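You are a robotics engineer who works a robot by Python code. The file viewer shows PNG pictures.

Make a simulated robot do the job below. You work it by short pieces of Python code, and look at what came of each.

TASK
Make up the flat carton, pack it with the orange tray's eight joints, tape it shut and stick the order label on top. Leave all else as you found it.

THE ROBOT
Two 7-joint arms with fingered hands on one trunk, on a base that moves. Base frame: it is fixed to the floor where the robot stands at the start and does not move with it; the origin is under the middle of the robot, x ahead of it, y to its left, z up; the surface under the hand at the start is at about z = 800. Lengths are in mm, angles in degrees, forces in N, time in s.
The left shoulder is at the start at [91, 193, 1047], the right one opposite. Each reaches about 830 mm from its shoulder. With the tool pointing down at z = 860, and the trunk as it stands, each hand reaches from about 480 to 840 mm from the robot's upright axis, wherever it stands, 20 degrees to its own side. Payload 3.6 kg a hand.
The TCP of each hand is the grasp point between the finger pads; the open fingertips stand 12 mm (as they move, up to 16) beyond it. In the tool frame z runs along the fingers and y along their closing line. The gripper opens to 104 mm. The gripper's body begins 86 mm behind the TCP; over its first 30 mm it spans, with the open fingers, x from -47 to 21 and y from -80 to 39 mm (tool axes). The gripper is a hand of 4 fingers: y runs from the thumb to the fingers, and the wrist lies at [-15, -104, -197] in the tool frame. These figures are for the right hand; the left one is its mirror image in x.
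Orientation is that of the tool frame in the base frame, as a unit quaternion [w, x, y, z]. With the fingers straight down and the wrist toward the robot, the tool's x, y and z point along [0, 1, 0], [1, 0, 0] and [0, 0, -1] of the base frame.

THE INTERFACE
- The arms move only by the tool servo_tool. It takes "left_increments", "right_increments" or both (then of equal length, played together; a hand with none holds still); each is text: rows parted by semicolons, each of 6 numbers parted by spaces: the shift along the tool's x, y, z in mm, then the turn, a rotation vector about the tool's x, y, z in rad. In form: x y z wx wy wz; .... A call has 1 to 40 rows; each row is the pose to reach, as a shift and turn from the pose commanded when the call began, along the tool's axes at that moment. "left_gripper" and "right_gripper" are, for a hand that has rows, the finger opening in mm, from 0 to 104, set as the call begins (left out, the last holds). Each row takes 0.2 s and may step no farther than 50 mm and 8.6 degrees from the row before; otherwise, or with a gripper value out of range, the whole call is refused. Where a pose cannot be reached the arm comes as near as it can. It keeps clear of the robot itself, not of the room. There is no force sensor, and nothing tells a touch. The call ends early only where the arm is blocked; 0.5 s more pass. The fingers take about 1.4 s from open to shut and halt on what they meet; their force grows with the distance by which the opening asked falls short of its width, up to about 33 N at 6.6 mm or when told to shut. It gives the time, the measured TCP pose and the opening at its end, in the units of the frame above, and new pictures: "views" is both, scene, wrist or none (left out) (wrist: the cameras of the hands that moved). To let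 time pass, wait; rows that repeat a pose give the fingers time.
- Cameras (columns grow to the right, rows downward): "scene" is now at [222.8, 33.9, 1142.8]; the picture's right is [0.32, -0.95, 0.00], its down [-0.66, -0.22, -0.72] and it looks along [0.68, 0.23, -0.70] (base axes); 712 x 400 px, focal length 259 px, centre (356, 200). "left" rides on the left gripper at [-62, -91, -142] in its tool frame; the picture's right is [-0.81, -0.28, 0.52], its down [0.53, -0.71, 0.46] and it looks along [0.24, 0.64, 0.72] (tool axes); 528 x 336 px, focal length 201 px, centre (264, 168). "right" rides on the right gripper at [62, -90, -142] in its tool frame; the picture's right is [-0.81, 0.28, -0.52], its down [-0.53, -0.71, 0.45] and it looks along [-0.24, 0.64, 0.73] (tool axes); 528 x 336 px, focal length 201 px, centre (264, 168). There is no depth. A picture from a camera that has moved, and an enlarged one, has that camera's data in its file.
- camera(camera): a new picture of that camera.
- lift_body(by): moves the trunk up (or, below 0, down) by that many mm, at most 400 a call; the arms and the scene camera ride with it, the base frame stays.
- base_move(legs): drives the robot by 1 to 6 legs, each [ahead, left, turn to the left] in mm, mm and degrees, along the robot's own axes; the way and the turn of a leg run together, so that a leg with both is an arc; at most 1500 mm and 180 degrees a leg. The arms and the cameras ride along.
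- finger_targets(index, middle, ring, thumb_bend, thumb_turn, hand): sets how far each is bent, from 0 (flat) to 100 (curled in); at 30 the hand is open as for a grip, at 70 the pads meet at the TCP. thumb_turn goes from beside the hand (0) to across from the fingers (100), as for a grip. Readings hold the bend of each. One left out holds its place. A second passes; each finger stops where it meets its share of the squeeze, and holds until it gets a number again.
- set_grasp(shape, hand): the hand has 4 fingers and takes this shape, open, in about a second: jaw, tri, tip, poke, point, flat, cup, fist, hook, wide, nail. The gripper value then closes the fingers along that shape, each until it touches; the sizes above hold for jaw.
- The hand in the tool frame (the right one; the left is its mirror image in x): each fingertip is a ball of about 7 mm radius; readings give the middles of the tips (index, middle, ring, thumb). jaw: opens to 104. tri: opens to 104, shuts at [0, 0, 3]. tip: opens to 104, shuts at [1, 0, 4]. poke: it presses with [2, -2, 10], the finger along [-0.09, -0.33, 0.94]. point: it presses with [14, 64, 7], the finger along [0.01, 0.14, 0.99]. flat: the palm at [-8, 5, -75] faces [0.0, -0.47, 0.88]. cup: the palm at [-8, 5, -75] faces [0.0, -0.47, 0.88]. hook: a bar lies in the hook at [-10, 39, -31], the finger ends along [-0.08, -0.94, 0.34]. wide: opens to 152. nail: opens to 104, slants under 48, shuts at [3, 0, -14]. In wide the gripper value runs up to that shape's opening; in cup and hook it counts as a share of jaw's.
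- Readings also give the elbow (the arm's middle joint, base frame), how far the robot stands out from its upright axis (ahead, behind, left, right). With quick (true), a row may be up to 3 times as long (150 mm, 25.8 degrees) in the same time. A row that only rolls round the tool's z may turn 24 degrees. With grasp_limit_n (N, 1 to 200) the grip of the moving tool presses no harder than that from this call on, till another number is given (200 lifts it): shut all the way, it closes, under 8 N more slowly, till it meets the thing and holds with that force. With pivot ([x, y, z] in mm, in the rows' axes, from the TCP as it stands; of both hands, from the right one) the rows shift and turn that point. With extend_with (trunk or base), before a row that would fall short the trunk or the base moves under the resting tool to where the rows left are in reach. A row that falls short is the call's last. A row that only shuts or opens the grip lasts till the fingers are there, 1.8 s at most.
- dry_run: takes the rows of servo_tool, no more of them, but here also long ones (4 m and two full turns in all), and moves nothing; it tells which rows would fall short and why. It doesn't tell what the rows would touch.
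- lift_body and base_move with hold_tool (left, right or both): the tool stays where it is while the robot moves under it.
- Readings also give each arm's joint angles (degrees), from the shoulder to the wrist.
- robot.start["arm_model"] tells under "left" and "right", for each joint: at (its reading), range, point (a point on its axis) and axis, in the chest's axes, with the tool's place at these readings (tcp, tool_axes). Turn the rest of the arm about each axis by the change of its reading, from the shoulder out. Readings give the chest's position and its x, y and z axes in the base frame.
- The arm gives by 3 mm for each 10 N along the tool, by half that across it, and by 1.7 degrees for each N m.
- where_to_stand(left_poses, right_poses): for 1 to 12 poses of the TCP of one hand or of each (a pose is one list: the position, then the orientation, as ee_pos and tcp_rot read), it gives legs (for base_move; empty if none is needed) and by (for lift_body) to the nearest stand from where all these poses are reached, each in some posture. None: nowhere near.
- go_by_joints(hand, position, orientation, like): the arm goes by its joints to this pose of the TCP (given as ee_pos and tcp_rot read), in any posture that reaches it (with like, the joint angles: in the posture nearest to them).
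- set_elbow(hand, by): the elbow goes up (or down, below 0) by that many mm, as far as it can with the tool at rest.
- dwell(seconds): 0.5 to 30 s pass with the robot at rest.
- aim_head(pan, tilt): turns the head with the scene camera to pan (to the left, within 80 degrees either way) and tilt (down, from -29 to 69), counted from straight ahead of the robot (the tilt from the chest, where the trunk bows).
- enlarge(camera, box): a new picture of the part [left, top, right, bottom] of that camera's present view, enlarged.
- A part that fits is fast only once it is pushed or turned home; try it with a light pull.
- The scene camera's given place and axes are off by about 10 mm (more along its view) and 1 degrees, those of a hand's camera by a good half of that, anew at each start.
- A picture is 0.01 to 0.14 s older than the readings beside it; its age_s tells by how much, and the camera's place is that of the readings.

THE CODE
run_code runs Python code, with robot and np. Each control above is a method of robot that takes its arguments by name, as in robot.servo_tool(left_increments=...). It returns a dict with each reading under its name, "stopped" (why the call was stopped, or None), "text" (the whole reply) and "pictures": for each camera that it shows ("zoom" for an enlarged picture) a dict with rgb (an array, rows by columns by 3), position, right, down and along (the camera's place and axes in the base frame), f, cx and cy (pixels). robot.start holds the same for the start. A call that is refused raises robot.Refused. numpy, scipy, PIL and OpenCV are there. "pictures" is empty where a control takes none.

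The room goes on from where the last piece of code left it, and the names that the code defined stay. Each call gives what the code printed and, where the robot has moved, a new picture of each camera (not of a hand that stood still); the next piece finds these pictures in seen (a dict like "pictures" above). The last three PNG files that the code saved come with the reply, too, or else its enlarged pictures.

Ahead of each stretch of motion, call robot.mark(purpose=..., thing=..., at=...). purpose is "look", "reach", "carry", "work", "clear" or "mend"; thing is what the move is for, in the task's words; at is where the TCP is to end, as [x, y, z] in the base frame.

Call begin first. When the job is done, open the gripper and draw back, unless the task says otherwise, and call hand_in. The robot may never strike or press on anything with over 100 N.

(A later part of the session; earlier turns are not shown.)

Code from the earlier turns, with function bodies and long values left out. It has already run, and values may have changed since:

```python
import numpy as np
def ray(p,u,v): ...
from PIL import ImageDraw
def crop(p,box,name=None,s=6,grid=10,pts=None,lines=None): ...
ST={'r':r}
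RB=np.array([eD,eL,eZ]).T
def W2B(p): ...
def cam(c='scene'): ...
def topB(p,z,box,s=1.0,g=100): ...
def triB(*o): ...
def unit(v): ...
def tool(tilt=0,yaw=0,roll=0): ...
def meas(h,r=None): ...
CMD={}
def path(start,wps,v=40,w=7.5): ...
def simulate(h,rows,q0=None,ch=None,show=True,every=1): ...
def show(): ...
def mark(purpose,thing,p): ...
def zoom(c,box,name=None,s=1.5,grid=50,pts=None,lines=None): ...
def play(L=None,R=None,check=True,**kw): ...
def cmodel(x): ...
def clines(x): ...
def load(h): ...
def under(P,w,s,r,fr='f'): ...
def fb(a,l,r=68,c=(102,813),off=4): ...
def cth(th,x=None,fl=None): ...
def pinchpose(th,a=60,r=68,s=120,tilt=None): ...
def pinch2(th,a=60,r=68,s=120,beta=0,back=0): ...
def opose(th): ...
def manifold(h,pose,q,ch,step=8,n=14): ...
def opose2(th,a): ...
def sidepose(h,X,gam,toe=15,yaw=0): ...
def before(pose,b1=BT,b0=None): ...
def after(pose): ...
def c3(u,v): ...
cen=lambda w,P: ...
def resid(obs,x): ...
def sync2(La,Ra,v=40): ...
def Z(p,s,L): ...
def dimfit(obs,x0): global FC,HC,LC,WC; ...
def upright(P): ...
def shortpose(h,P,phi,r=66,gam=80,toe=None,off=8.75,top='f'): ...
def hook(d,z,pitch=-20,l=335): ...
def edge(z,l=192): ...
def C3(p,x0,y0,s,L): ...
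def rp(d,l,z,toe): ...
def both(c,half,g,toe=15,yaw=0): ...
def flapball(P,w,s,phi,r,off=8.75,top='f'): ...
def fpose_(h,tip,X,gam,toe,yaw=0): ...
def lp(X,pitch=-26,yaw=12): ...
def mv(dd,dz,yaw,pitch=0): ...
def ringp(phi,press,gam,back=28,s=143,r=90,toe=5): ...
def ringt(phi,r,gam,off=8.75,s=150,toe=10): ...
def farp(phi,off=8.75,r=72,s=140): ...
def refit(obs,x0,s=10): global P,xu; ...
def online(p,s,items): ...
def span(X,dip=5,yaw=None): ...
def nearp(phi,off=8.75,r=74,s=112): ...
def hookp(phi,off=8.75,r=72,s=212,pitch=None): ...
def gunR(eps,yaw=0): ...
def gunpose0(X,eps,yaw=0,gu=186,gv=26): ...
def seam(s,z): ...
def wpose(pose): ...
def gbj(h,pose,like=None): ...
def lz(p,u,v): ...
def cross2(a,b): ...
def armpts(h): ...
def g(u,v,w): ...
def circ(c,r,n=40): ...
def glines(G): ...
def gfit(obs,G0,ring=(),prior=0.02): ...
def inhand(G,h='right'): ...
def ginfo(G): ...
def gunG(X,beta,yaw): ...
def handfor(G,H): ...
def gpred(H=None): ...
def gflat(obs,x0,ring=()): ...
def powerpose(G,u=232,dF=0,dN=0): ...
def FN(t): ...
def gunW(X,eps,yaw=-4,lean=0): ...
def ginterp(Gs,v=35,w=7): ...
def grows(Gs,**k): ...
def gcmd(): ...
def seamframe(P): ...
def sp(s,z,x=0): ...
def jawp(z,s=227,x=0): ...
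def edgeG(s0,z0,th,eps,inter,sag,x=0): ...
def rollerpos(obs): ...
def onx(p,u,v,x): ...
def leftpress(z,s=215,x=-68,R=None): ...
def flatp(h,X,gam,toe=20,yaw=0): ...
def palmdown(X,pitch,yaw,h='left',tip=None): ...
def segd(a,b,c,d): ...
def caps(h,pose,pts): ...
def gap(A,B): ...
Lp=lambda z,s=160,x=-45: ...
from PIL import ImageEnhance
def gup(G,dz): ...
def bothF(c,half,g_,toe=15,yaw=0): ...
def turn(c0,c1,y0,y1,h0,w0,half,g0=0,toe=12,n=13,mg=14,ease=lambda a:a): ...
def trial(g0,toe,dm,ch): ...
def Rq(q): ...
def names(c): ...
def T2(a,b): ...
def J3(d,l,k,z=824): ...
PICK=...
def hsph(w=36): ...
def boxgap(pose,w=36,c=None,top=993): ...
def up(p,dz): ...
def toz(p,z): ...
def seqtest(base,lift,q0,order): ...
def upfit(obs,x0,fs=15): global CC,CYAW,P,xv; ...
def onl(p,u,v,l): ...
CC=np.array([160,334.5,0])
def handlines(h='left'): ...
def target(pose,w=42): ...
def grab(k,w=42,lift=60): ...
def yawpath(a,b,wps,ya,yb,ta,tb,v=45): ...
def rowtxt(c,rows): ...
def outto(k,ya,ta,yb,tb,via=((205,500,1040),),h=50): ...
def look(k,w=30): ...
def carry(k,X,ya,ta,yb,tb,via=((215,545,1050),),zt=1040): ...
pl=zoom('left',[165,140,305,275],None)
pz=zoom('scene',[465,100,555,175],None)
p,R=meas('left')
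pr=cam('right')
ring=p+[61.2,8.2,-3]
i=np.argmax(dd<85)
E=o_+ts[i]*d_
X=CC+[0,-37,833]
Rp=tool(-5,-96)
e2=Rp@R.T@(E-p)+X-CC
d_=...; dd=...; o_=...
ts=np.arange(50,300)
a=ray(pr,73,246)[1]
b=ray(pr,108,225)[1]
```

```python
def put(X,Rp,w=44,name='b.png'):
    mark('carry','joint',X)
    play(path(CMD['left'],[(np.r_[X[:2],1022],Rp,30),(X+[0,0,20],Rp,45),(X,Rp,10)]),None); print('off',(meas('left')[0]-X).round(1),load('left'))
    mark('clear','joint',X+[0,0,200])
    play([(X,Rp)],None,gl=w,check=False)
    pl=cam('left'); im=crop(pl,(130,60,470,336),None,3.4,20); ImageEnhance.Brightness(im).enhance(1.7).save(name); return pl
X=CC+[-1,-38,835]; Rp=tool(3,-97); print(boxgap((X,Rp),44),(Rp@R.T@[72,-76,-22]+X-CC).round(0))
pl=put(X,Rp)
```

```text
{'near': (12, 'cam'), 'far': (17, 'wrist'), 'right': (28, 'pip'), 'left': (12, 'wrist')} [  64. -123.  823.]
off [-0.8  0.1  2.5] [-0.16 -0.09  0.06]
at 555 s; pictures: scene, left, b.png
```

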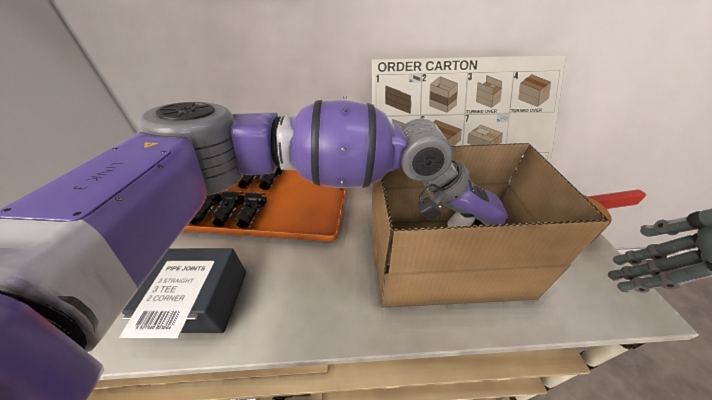

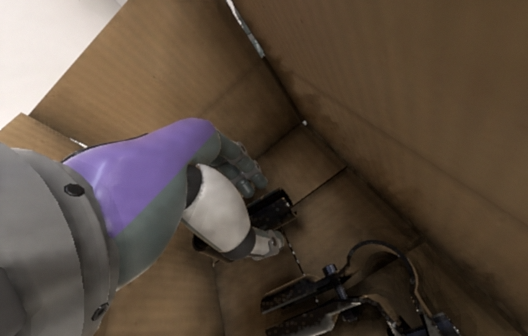

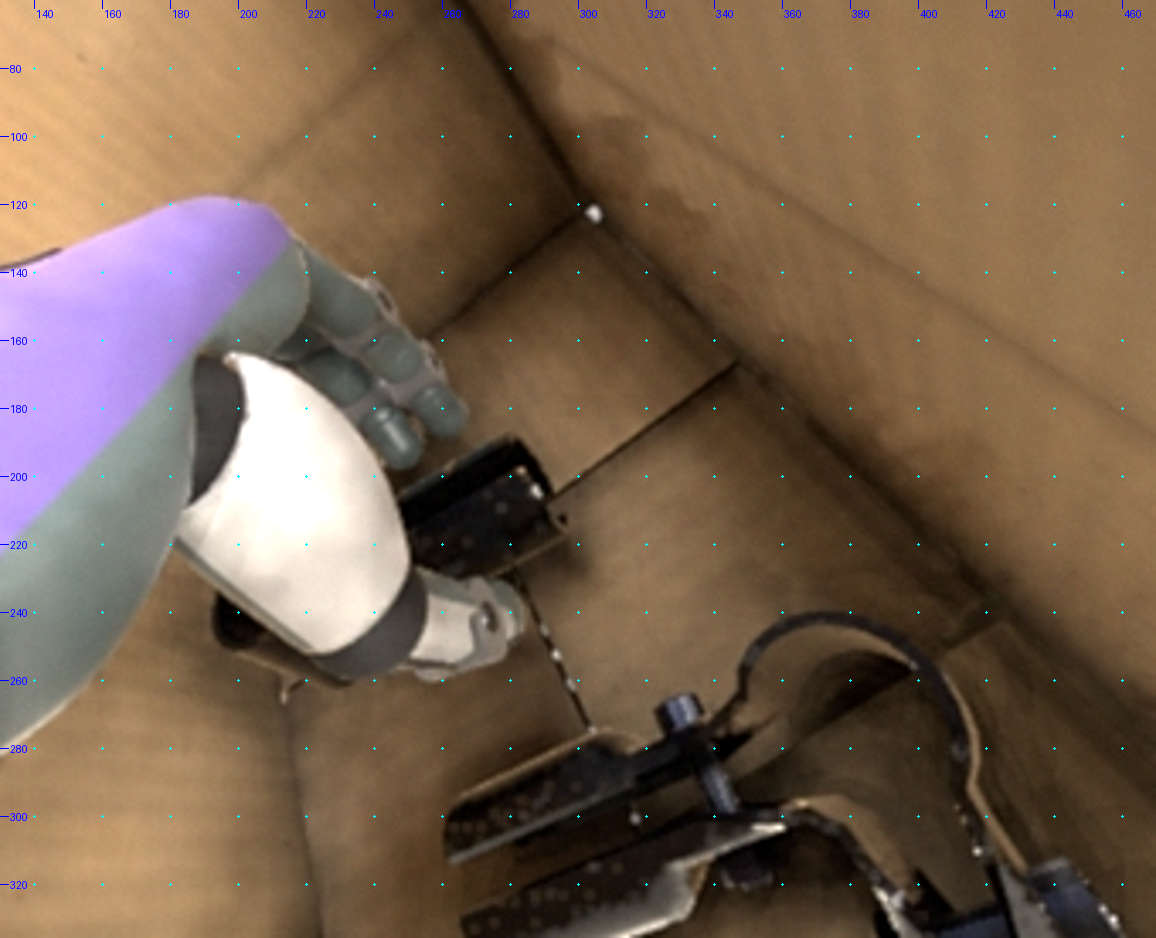

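```python
PICK['T3']=(J3(310,733.8,-14,823),tool(-8,-99)); PICK['T2']=(J3(319.4,788.3,-14,823),tool(-8,-99))
Lr=outto('T3',-97,3,-99,-8,via=[(205,540,1048)],h=45)
mark('reach','joint',PICK['T3'][0])
play(Lr,None,gl=42); show()
pl,pz=look('T3')
```

```text
left [295.12 735.45 869.6 ] off [-1.05 -0.54  1.6 ] 0.2 deg w 43.3 q [117.  79. -85.  86. 116. -78. -71.] elb [  60.  936. 1087.]
right [ 83.94 167.75 978.  ] off [1.03 0.06 0.13] 0.1 deg w 0.0 q [ 77.  52. -18. 101.  99. -98. 128.] elb [-267.   63.  971.]
base [-297.77  556.96  -25.09] lift 49.0 t 559.3
at 559 s; pictures: scene, left, a.png, b.png
```

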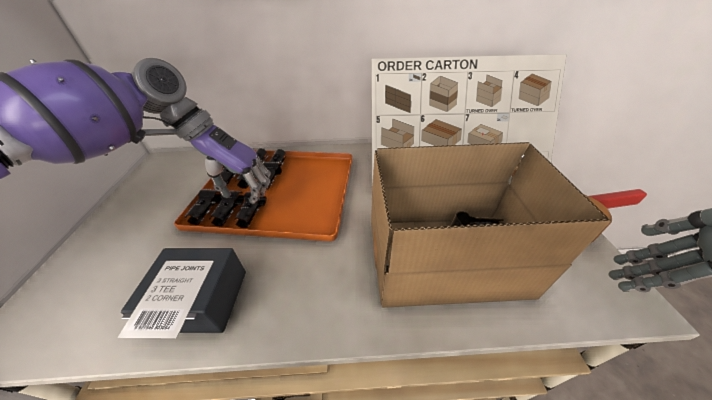

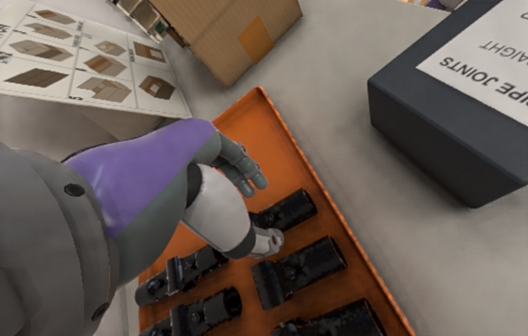

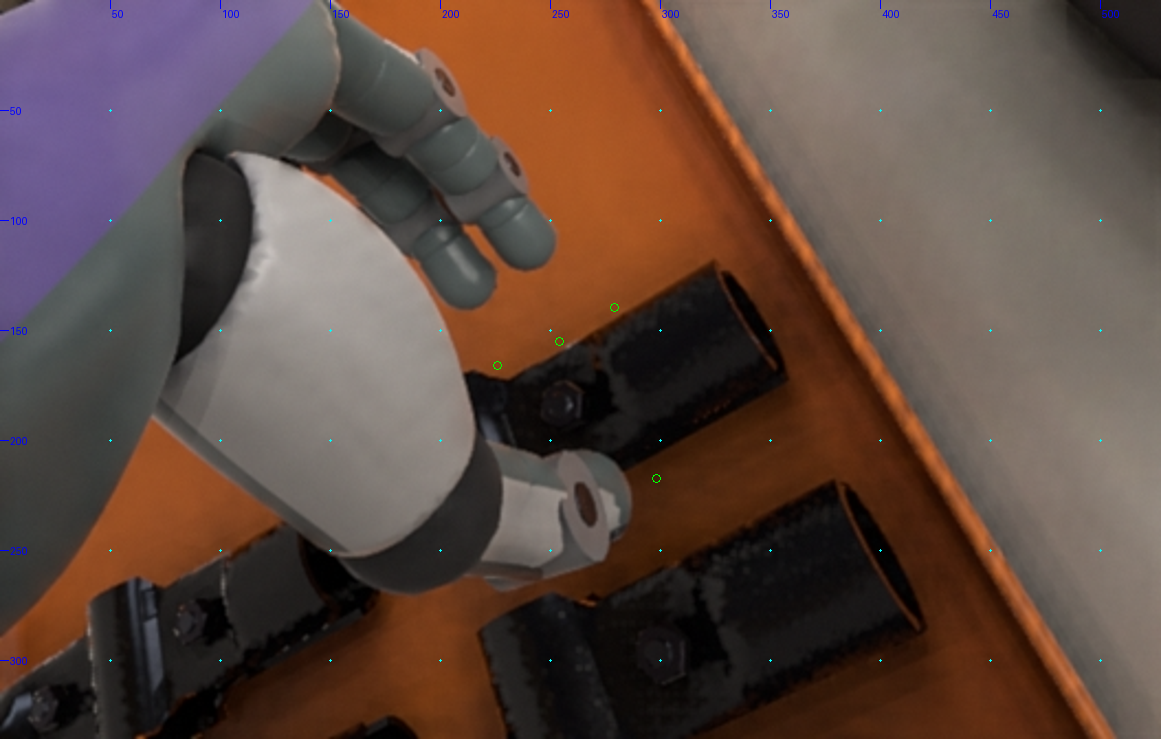

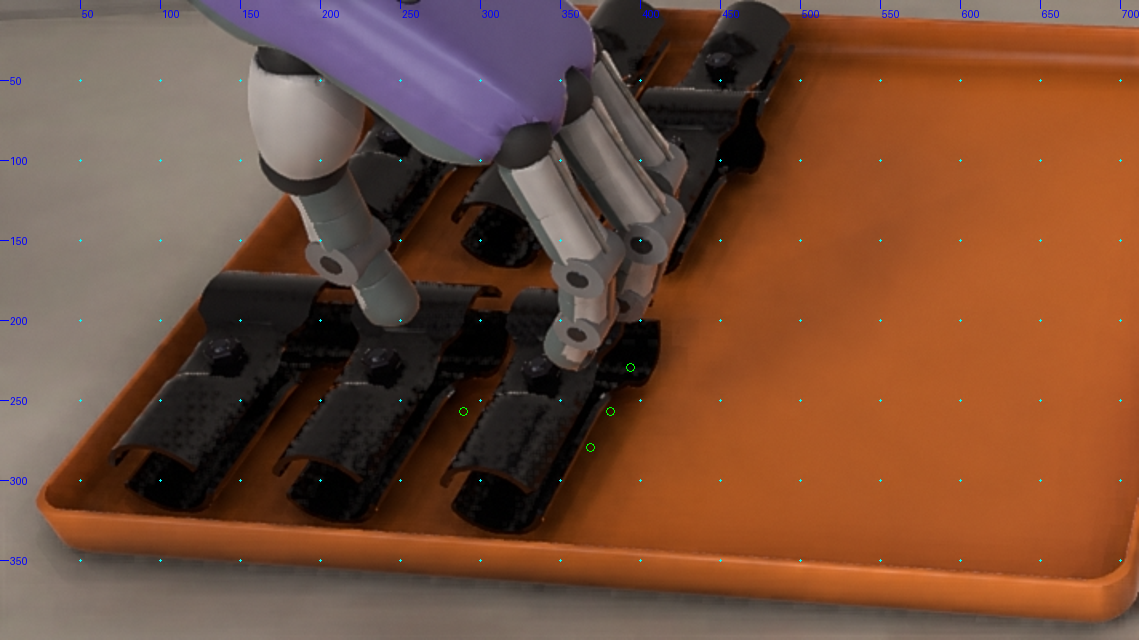

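```python
PICK['T3']=(PICK['T3'][0]+[-2,-1,0],PICK['T3'][1]); PICK['T2']=(PICK['T2'][0]+[-2,-1,0],PICK['T2'][1])
for X_,t_,y_ in [([-28,-78,838],10,-106),([-30,-76,838],5,-110),([-28,-80,840],14,-104)]:
    print(X_,t_,y_,boxgap((CC+X_,tool(t_,y_)),36))
grab('T3',42)
X=CC+[-28,-76,838]
pl,pz=carry('T3',X,-99,-8,-106,8,via=((205,550,1050),))
```

```text
[-28, -78, 838] 10 -106 {'near': (7, 'cam'), 'far': (15, 'wrist'), 'right': (-6, 'pip'), 'left': (30, 'wrist')}
[-30, -76, 838] 5 -110 {'near': (10, 'cam'), 'far': (18, 'wrist'), 'right': (-8, 'pip'), 'left': (49, 'wrist')}
[-28, -80, 840] 14 -104 {'near': (5, 'cam'), 'far': (15, 'wrist'), 'right': (-4, 'pip'), 'left': (17, 'wrist')}
width 22.4 [[-3.7, 19.3, 3.9], [10.6, 18.3, 4.3], [27.0, 18.3, -0.1], [-1.3, -19.8, 2.9]] off [ 0.1 -0.3  1. ]
left [ 132.72  259.28 1038.1 ] off [ 0.72  0.78 -1.9 ] 0.2 deg w 21.7 q [134.  23. -82.  88. 112. -59. -16.] elb [ 160.  665. 1150.]
right [ 84.09 167.91 977.8 ] off [ 1.18  0.22 -0.07] 0.1 deg w 0.0 q [ 77.  52. -18. 101.  99. -97. 128.] elb [-266.   64.  972.]
base [-297.8   557.06  -25.08] lift 49.0 t 565.3
[0.09 0.11 0.02]
at 565 s; pictures: scene, left, a.png, b.png
```

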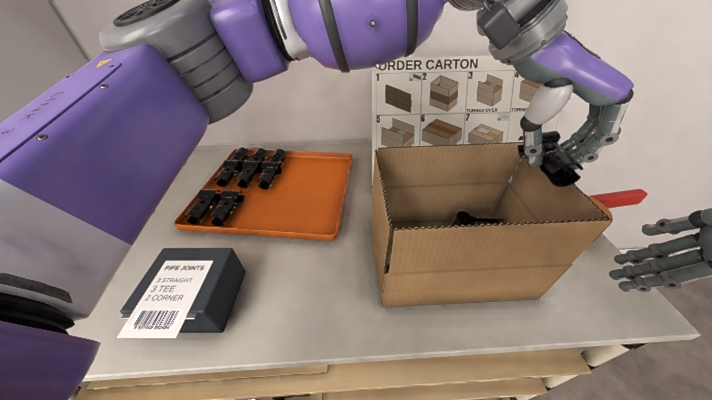

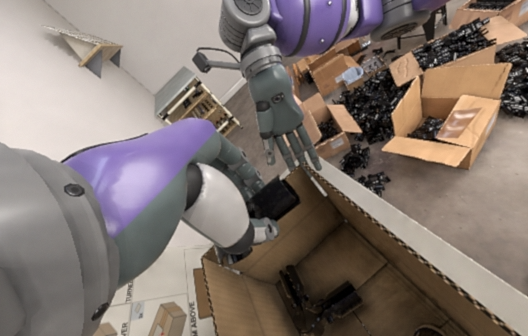

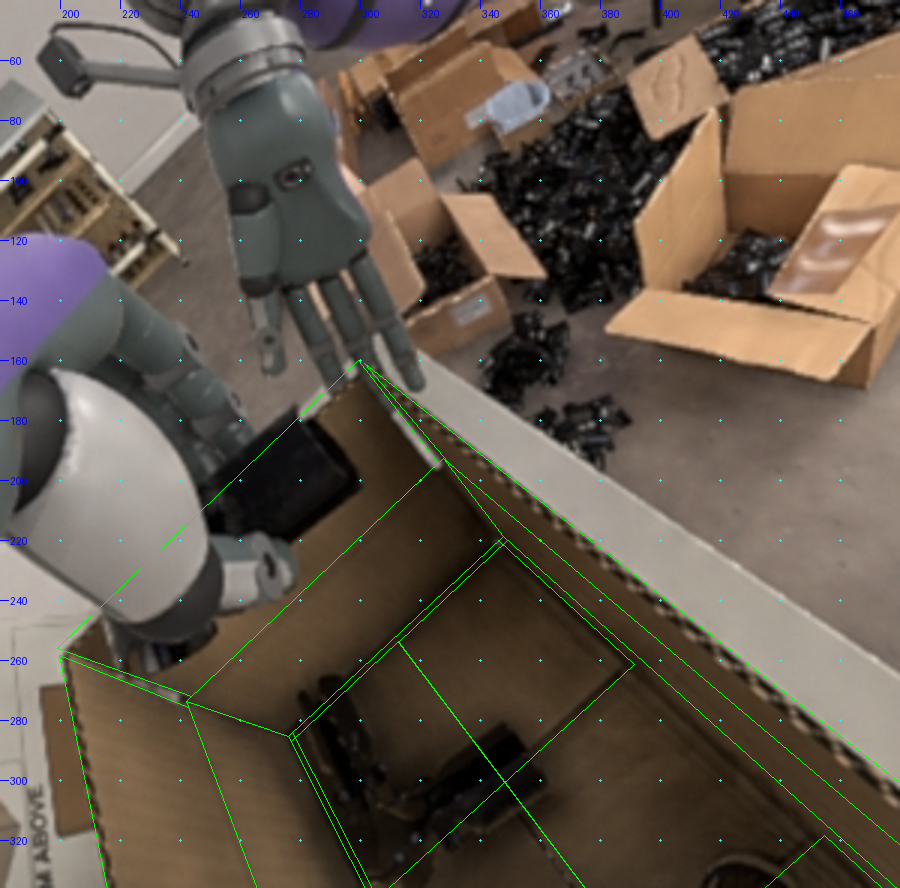

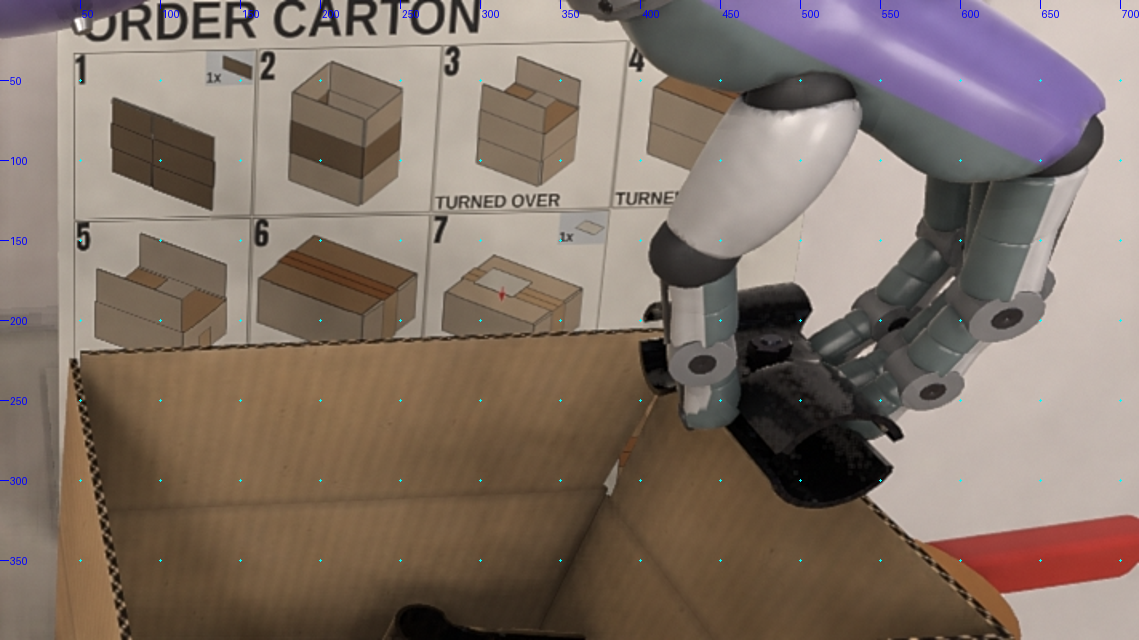

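```python
p,R=meas('left')
Xx,e=triB((pz,1006/1.6,317/1.6),(pl,243.5,152.5)); print('pip',R.T@(Xx-p),e,Xx-CC)
Xx,e=triB((pz,932/1.6,391/1.6),(pl,257,174)); print('dip',R.T@(Xx-p),e)
def inside(pl,z=826,name='a.png',s=3):
    im=topB(pl,z,(int(CC[0])-110,int(CC[0])+110,int(CC[1])-150,int(CC[1])+150),s,1000); im=ImageEnhance.Brightness(im).enhance(2.0); d=ImageDraw.Draw(im)
    f=lambda a,b:((int(CC[1])+150-CC[1]-b)*s,(int(CC[0])+110-CC[0]-a)*s)
    d.line([f(88,128),f(88,-128),f(-88,-128),f(-88,128),f(88,128)],fill=(0,255,0))
    for a in range(-80,81,20):
        d.text(f(a+2,148),str(a),fill=(255,255,0))
        for b in range(-120,121,20): x_,y_=f(a,b); d.ellipse([x_-1,y_-1,x_+1,y_+1],fill=(0,255,255))
    for b in range(-120,121,20): d.text(f(108,b+3),str(b),fill=(255,255,0))
    im.save(name)
pli=zoom('left',[250,190,470,336]); inside(pli,832)
```

```text
pip [-14.74  35.15 -33.83] [0.5, 0.5] [ -49.6 -100.2 1076.5]
dip [-9.07 30.15 -7.18] [0.9, 0.9]
at 565 s; pictures: a.png
```

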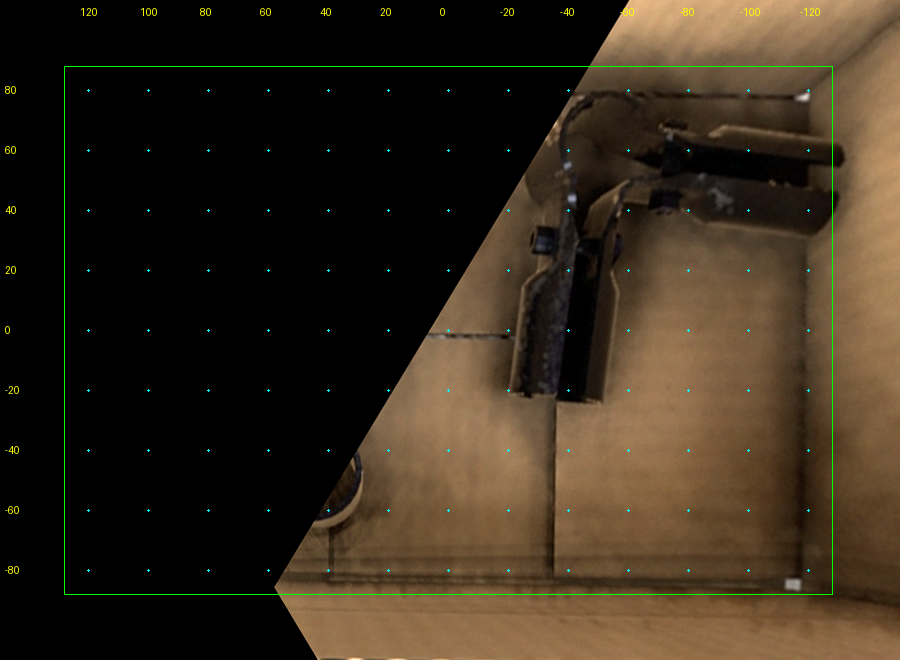

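```python
def hsph(w=36):
    a=w/2+7; S=[]
    for x_ in (-6,11,28): S+=[((x_,a,3),7.5,'tip'),((x_,a+11,-8),7.5,'dip'),((x_,25+0.55*a,-34),9,'pip'),((x_,26,-72),14,'mcp')]
    S+=[((0,15,-95),22,'back'),((25,15,-95),22,'back'),((0,-a,3),7.5,'th'),((0,-a-8,-18),10,'thip'),((-3,-45,-50),15,'thm'),((0,-55,-100),24,'thc'),((15,-62,-141),38,'fl'),((15,-80,-165),38,'fl2'),((15,-104,-197),55,'wrist'),((-64,-97,-149),22,'cam')]
    return S
X=CC+[-35,-75,833]; Rp=tool(7,-107); print(boxgap((X,Rp),38))
pl=put(X,Rp,38)
```

```text
{'near': (3, 'cam'), 'far': (20, 'wrist'), 'right': (2, 'pip'), 'left': (34, 'wrist')}
STOPPED: stopped in row 7 (left hand): the arm was blocked; the commanded pose is now the measured one
  cmd of left changed by [ 7.21 -2.95 31.51] 1.7 deg
Traceback (most recent call last):
  File "code333", line 7, in <module>
    pl=put(X,Rp,38)
  File "code329", line 3, in put
    play(path(CMD['left'],[(np.r_[X[:2],1022],Rp,30),(X+[0,0,20],Rp,45),(X,Rp,10)]),None); print('off',(meas('left')[0]-X).round(1),load('left'))
    ~~~~^^^^^^^^^^^^^^^^^^^^^^^^^^^^^^^^^^^^^^^^^^^^^^^^^^^^^^^^^^^^^^^^^^^^^^^^^^^^^^^^^
  File "code61", line 16, in play
    if not _play1(L,R,**kw): raise Exception('stopped')
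                             ^^^^^^^^^^^^^^^^^^^^^^^^^^
Exception: stopped
at 568 s; pictures: scene, left
```

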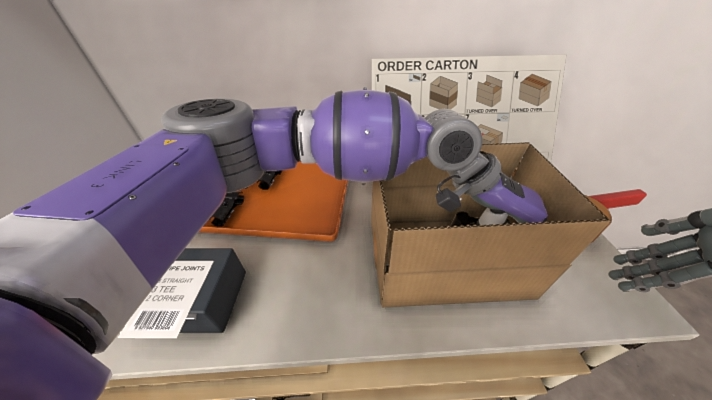

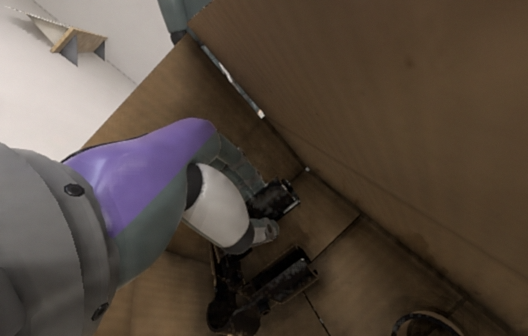

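```python
show()
def foregap(pts,top=993):
    e,w=pts[3],pts[5]; out=[]
    for c,r_ in [((e+2*w)/3,72),(w,55),((e+w)/2,55)]:
        dl=c[1]-(CC[1]+130); dd=max(0,abs(c[0]-CC[0])-90); out.append(round(np.sqrt(dl**2+dd**2+(c[2]-top)**2)-r_))
    return out
print(foregap(armpts('left')))
for X_,t_,y_ in [([-35,-75,833],7,-107),([-1,-38,835],3,-97),([-5,36,836],-17,-101),([-43,-65,840],-8,-121),([-43,-65,838],-10,-122)]:
    ps_=(CC+X_,tool(t_,y_)); o=simulate('left',[ps_],show=False); print(X_,t_,foregap(o[0][3]),o[0][3][5].round(0),o[0][3][3].round(0),boxgap(ps_,38))
pz=zoom('scene',[300,90,520,310],'b.png',s=2,lines=clines(xv))
pl=cam('left'); im=crop(pl,(130,60,470,336),None,3.4,20,lines=clines(xv)); ImageEnhance.Brightness(im).enhance(1.7).save('a.png')
```

```text
left [134.12 256.28 864.  ] off [ 1.91 -0.27 -0.51] 0.0 deg w 21.7 q [116.  25. -90.  92.  96. -44. -20.] elb [ 167.  668. 1062.]
right [ 84.07 167.69 978.2 ] off [1.16 0.   0.33] 0.1 deg w 0.0 q [ 77.  52. -18. 101.  99. -97. 128.] elb [-268.   63.  968.]
base [-297.77  556.96  -25.09] lift 50.0 t 568.1
[-12, 47, 30]
[-35, -75, 833] 7 [-38, 35, 13] [ 177.  377. 1016.] [ 163.  665. 1046.] {'near': (3, 'cam'), 'far': (20, 'wrist'), 'right': (2, 'pip'), 'left': (34, 'wrist')}
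[-1, -38, 835] 3 [-11, 10, 47] [ 188.  409. 1027.] [ 167.  695. 1065.] {'near': (14, 'cam'), 'far': (14, 'wrist'), 'right': (40, 'pip'), 'left': (9, 'wrist')}
[-5, 36, 836] -17 [15, 28, 67] [ 178.  409. 1055.] [ 168.  695. 1101.] {'near': (11, 'cam'), 'far': (37, 'fl'), 'right': (96, 'back'), 'left': (12, 'cam')}
[-43, -65, 840] -8 [6, 94, 15] [ 169.  327. 1050.] [ 157.  615. 1076.] {'near': (7, 'mcp'), 'far': (42, 'wrist'), 'right': (2, 'pip'), 'left': (74, 'cam')}
[-43, -65, 838] -10 [11, 101, 16] [ 166.  320. 1050.] [ 155.  608. 1078.] {'near': (6, 'mcp'), 'far': (45, 'wrist'), 'right': (1, 'pip'), 'left': (78, 'cam')}
at 568 s; pictures: b.png, a.png
```

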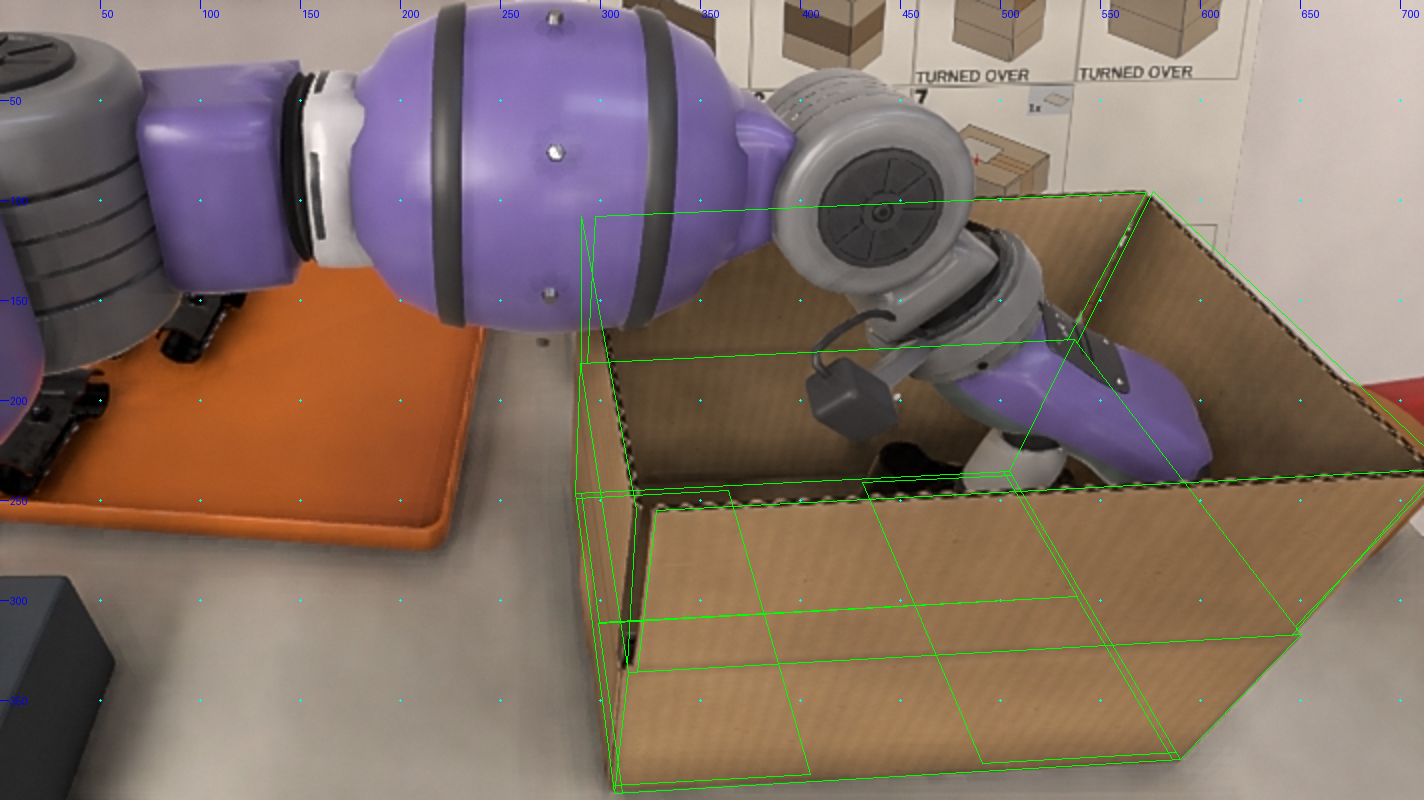

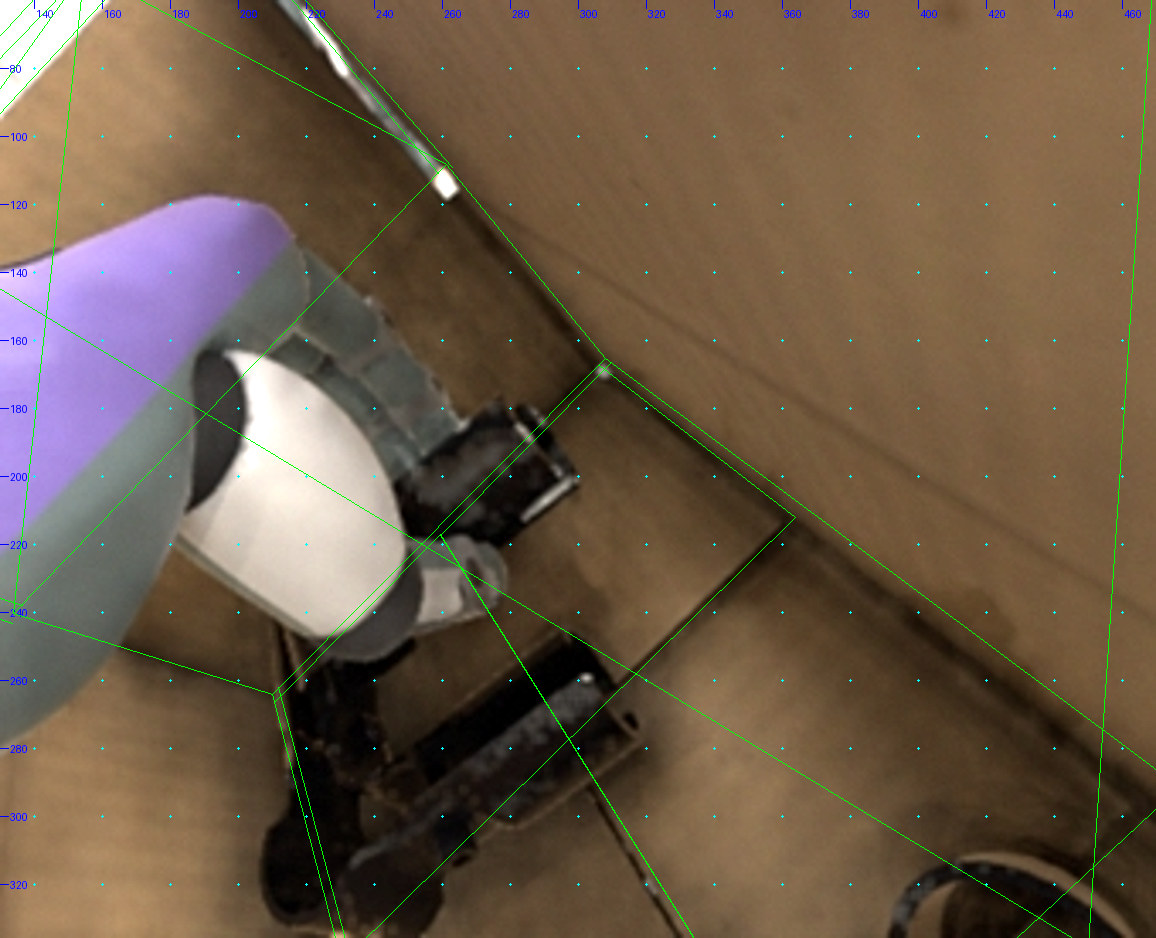

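```python
X=CC+[-42,-65,835]; Rp=tool(-8,-120)
Lr=path(CMD['left'],[(X+[0,0,24],Rp),(X,Rp,9)])
print([foregap(o[3])[0] for o in simulate('left',Lr,show=False)])
mark('mend','joint',X)
play(Lr,None); print('off',(meas('left')[0]-X).round(1),load('left'))
mark('clear','joint',X+[0,0,200])
play([(X,Rp)],None,gl=38,check=False)
pl=cam('left'); im=crop(pl,(130,60,470,336),None,3.4,20); ImageEnhance.Brightness(im).enhance(1.7).save('b.png')
```

```text
[-5, 6, 19, 13, 7, 1]
off [ 1.2 -0.3 -1.5] [-0.02  0.02  0.07]
at 572 s; pictures: scene, left, b.png
```

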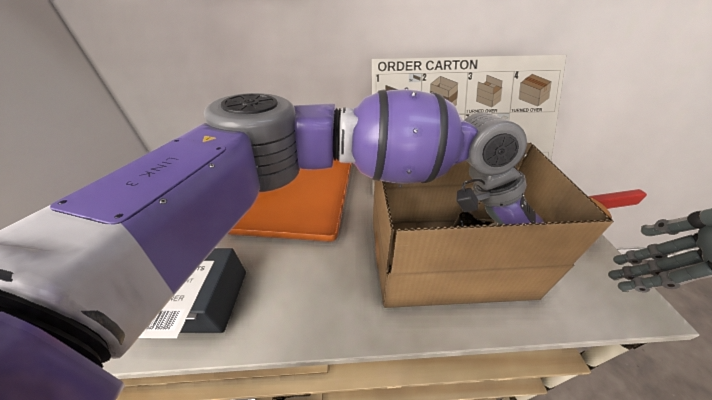

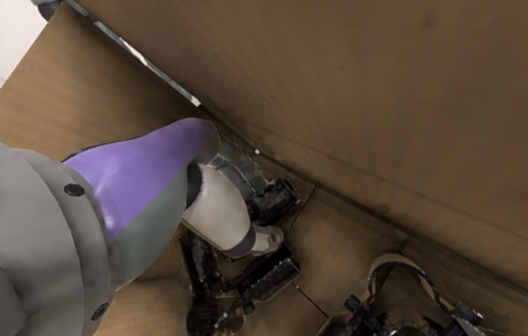

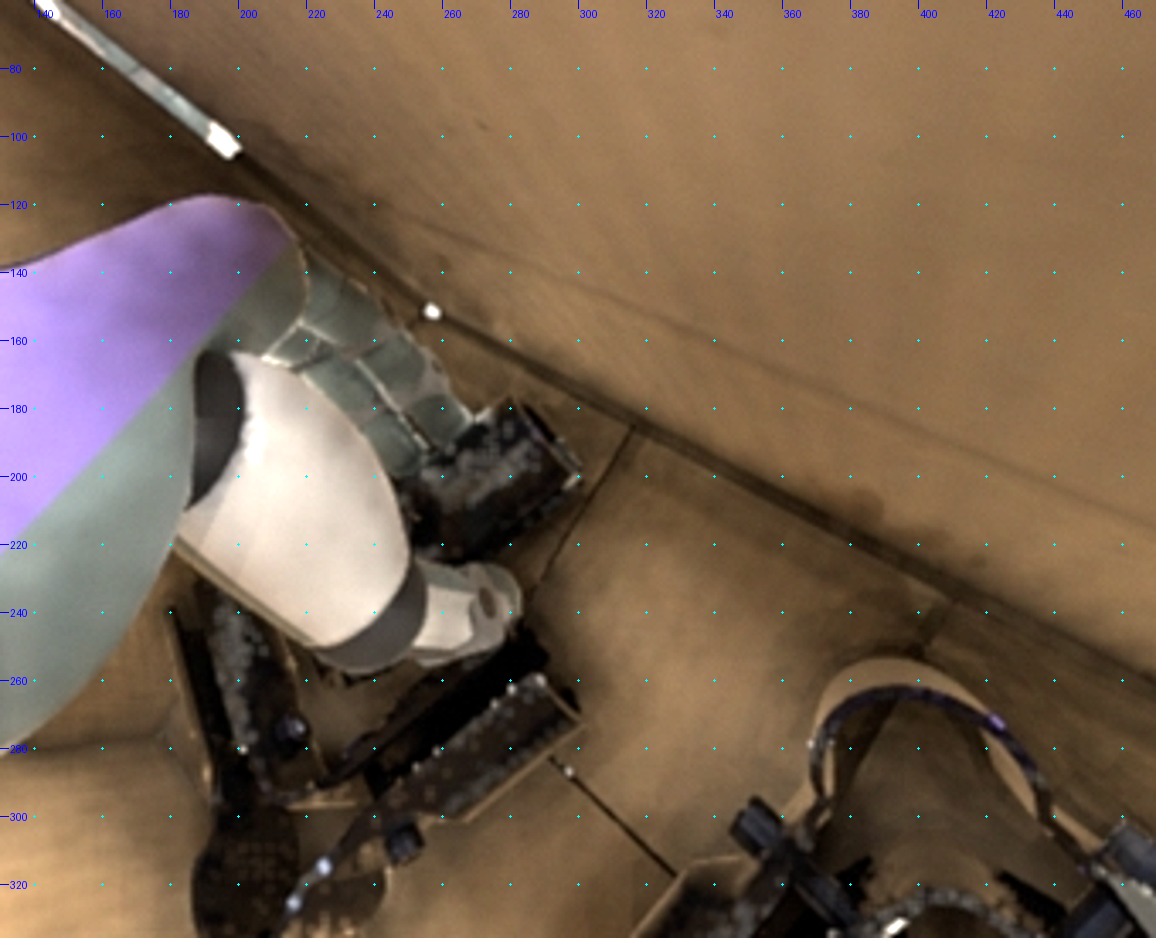

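```python
print(ST['r']['left_grip_width'],ST['r']['left_fingertips'])
Lr=outto('T2',-120,-8,-99,-8,via=[(200,560,1048)],h=45)
mark('reach','joint',PICK['T2'][0])
play(Lr,None); show()
pl,pz=look('T2')
```

```text
37.9 [[-5.5, 25.0, 4.4], [11.5, 25.8, 3.9], [27.5, 28.3, -0.4], [0.5, -26.8, 2.9]]
left [305.48 790.51 870.7 ] off [1.25 1.74 2.19] 0.2 deg w 36.7 q [117.  81. -86.  78. 118. -82. -80.] elb [  53.  944. 1091.]
right [ 83.97 167.66 977.7 ] off [ 1.06 -0.03 -0.17] 0.1 deg w 0.0 q [ 76.  52. -18. 101.  99. -97. 128.] elb [-267.   63.  972.]
base [-297.77  556.96  -25.09] lift 50.0 t 576.2
at 576 s; pictures: scene, left, a.png, b.png
```

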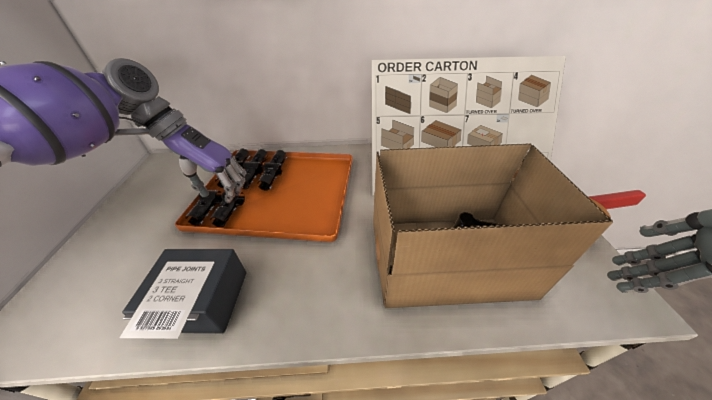

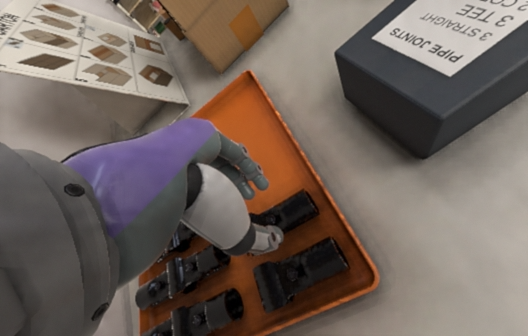

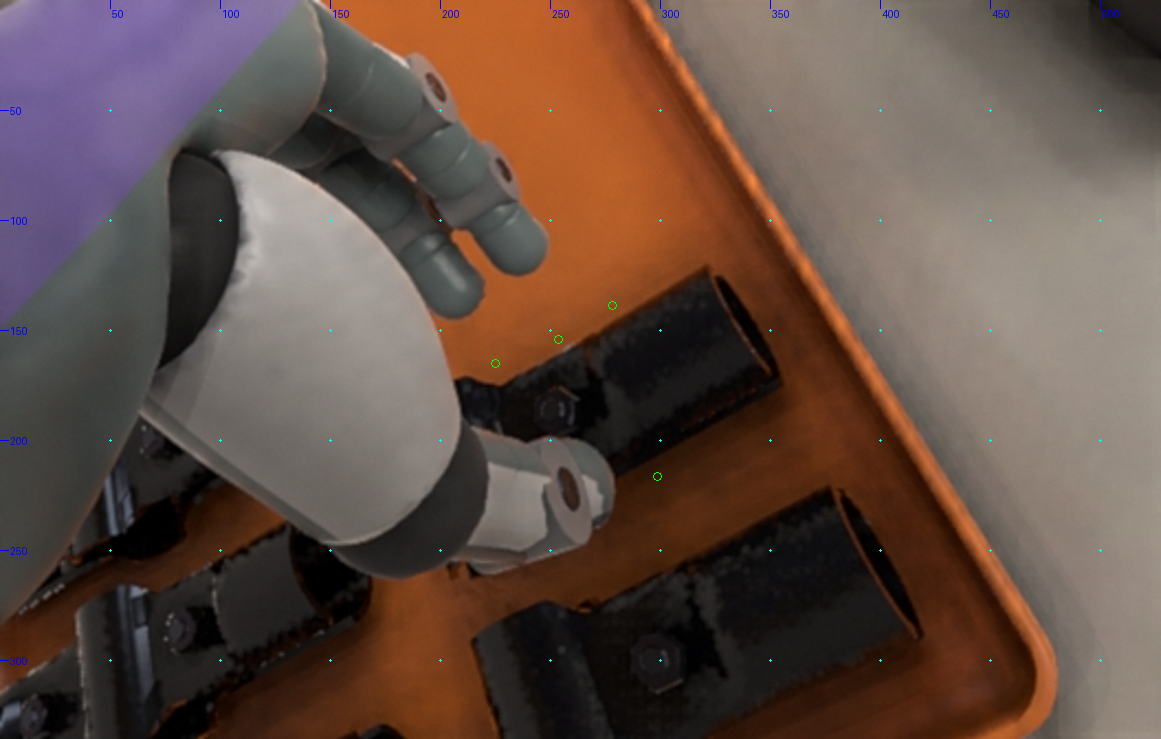

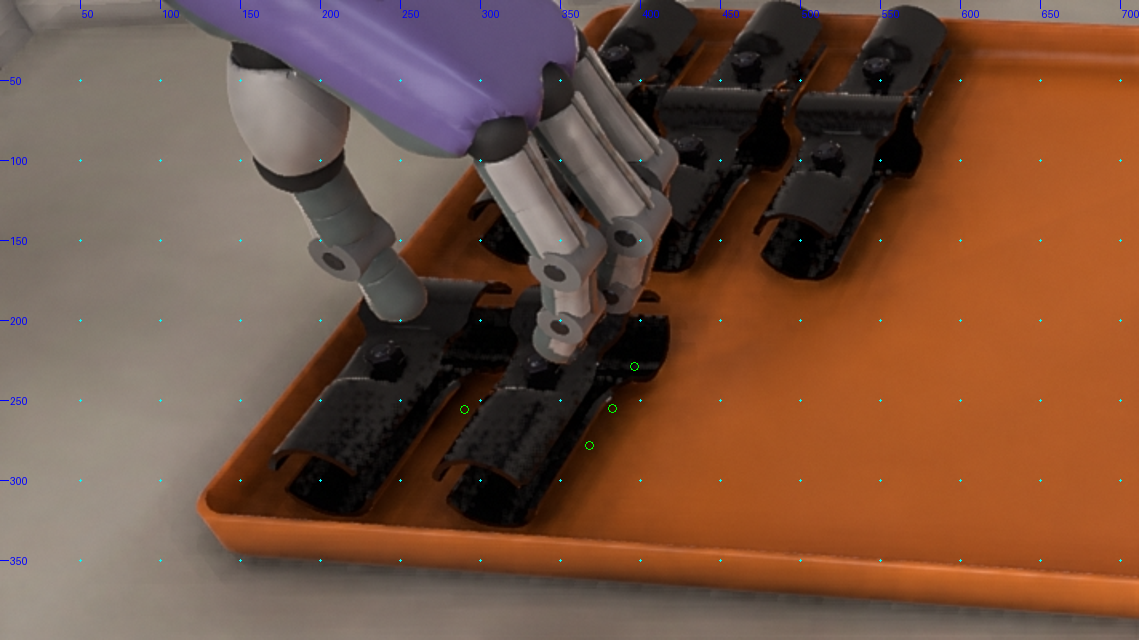

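```python
grab('T2',42)
X=CC+[20,75,840]
pl,pz=carry('T2',X,-99,-8,-85,-20,via=((225,590,1050),))
pli=zoom('left',[230,130,460,336]); inside(pli,832,'c.png')
```

```text
width 23.9 [[-6.2, 21.1, 4.3], [11.1, 20.4, 3.5], [27.0, 22.0, 0.5], [-2.2, -18.8, 1.9]] off [-0.7  0.7  0.9]
left [ 182.77  408.99 1039.6 ] off [ 2.77 -0.51 -0.4 ] 0.5 deg w 22.3 q [140.  32. -84.  92. 105. -88.   3.] elb [ 157.  715. 1183.]
right [ 83.97 167.66 977.6 ] off [ 1.06 -0.03 -0.27] 0.1 deg w 0.0 q [ 77.  53. -18. 101.  99. -97. 128.] elb [-269.   63.  972.]
base [-297.86  556.93  -25.08] lift 50.0 t 581.5
[ 0.23  0.16 -0.06]
at 581 s; pictures: scene, left, a.png, b.png, c.png
```

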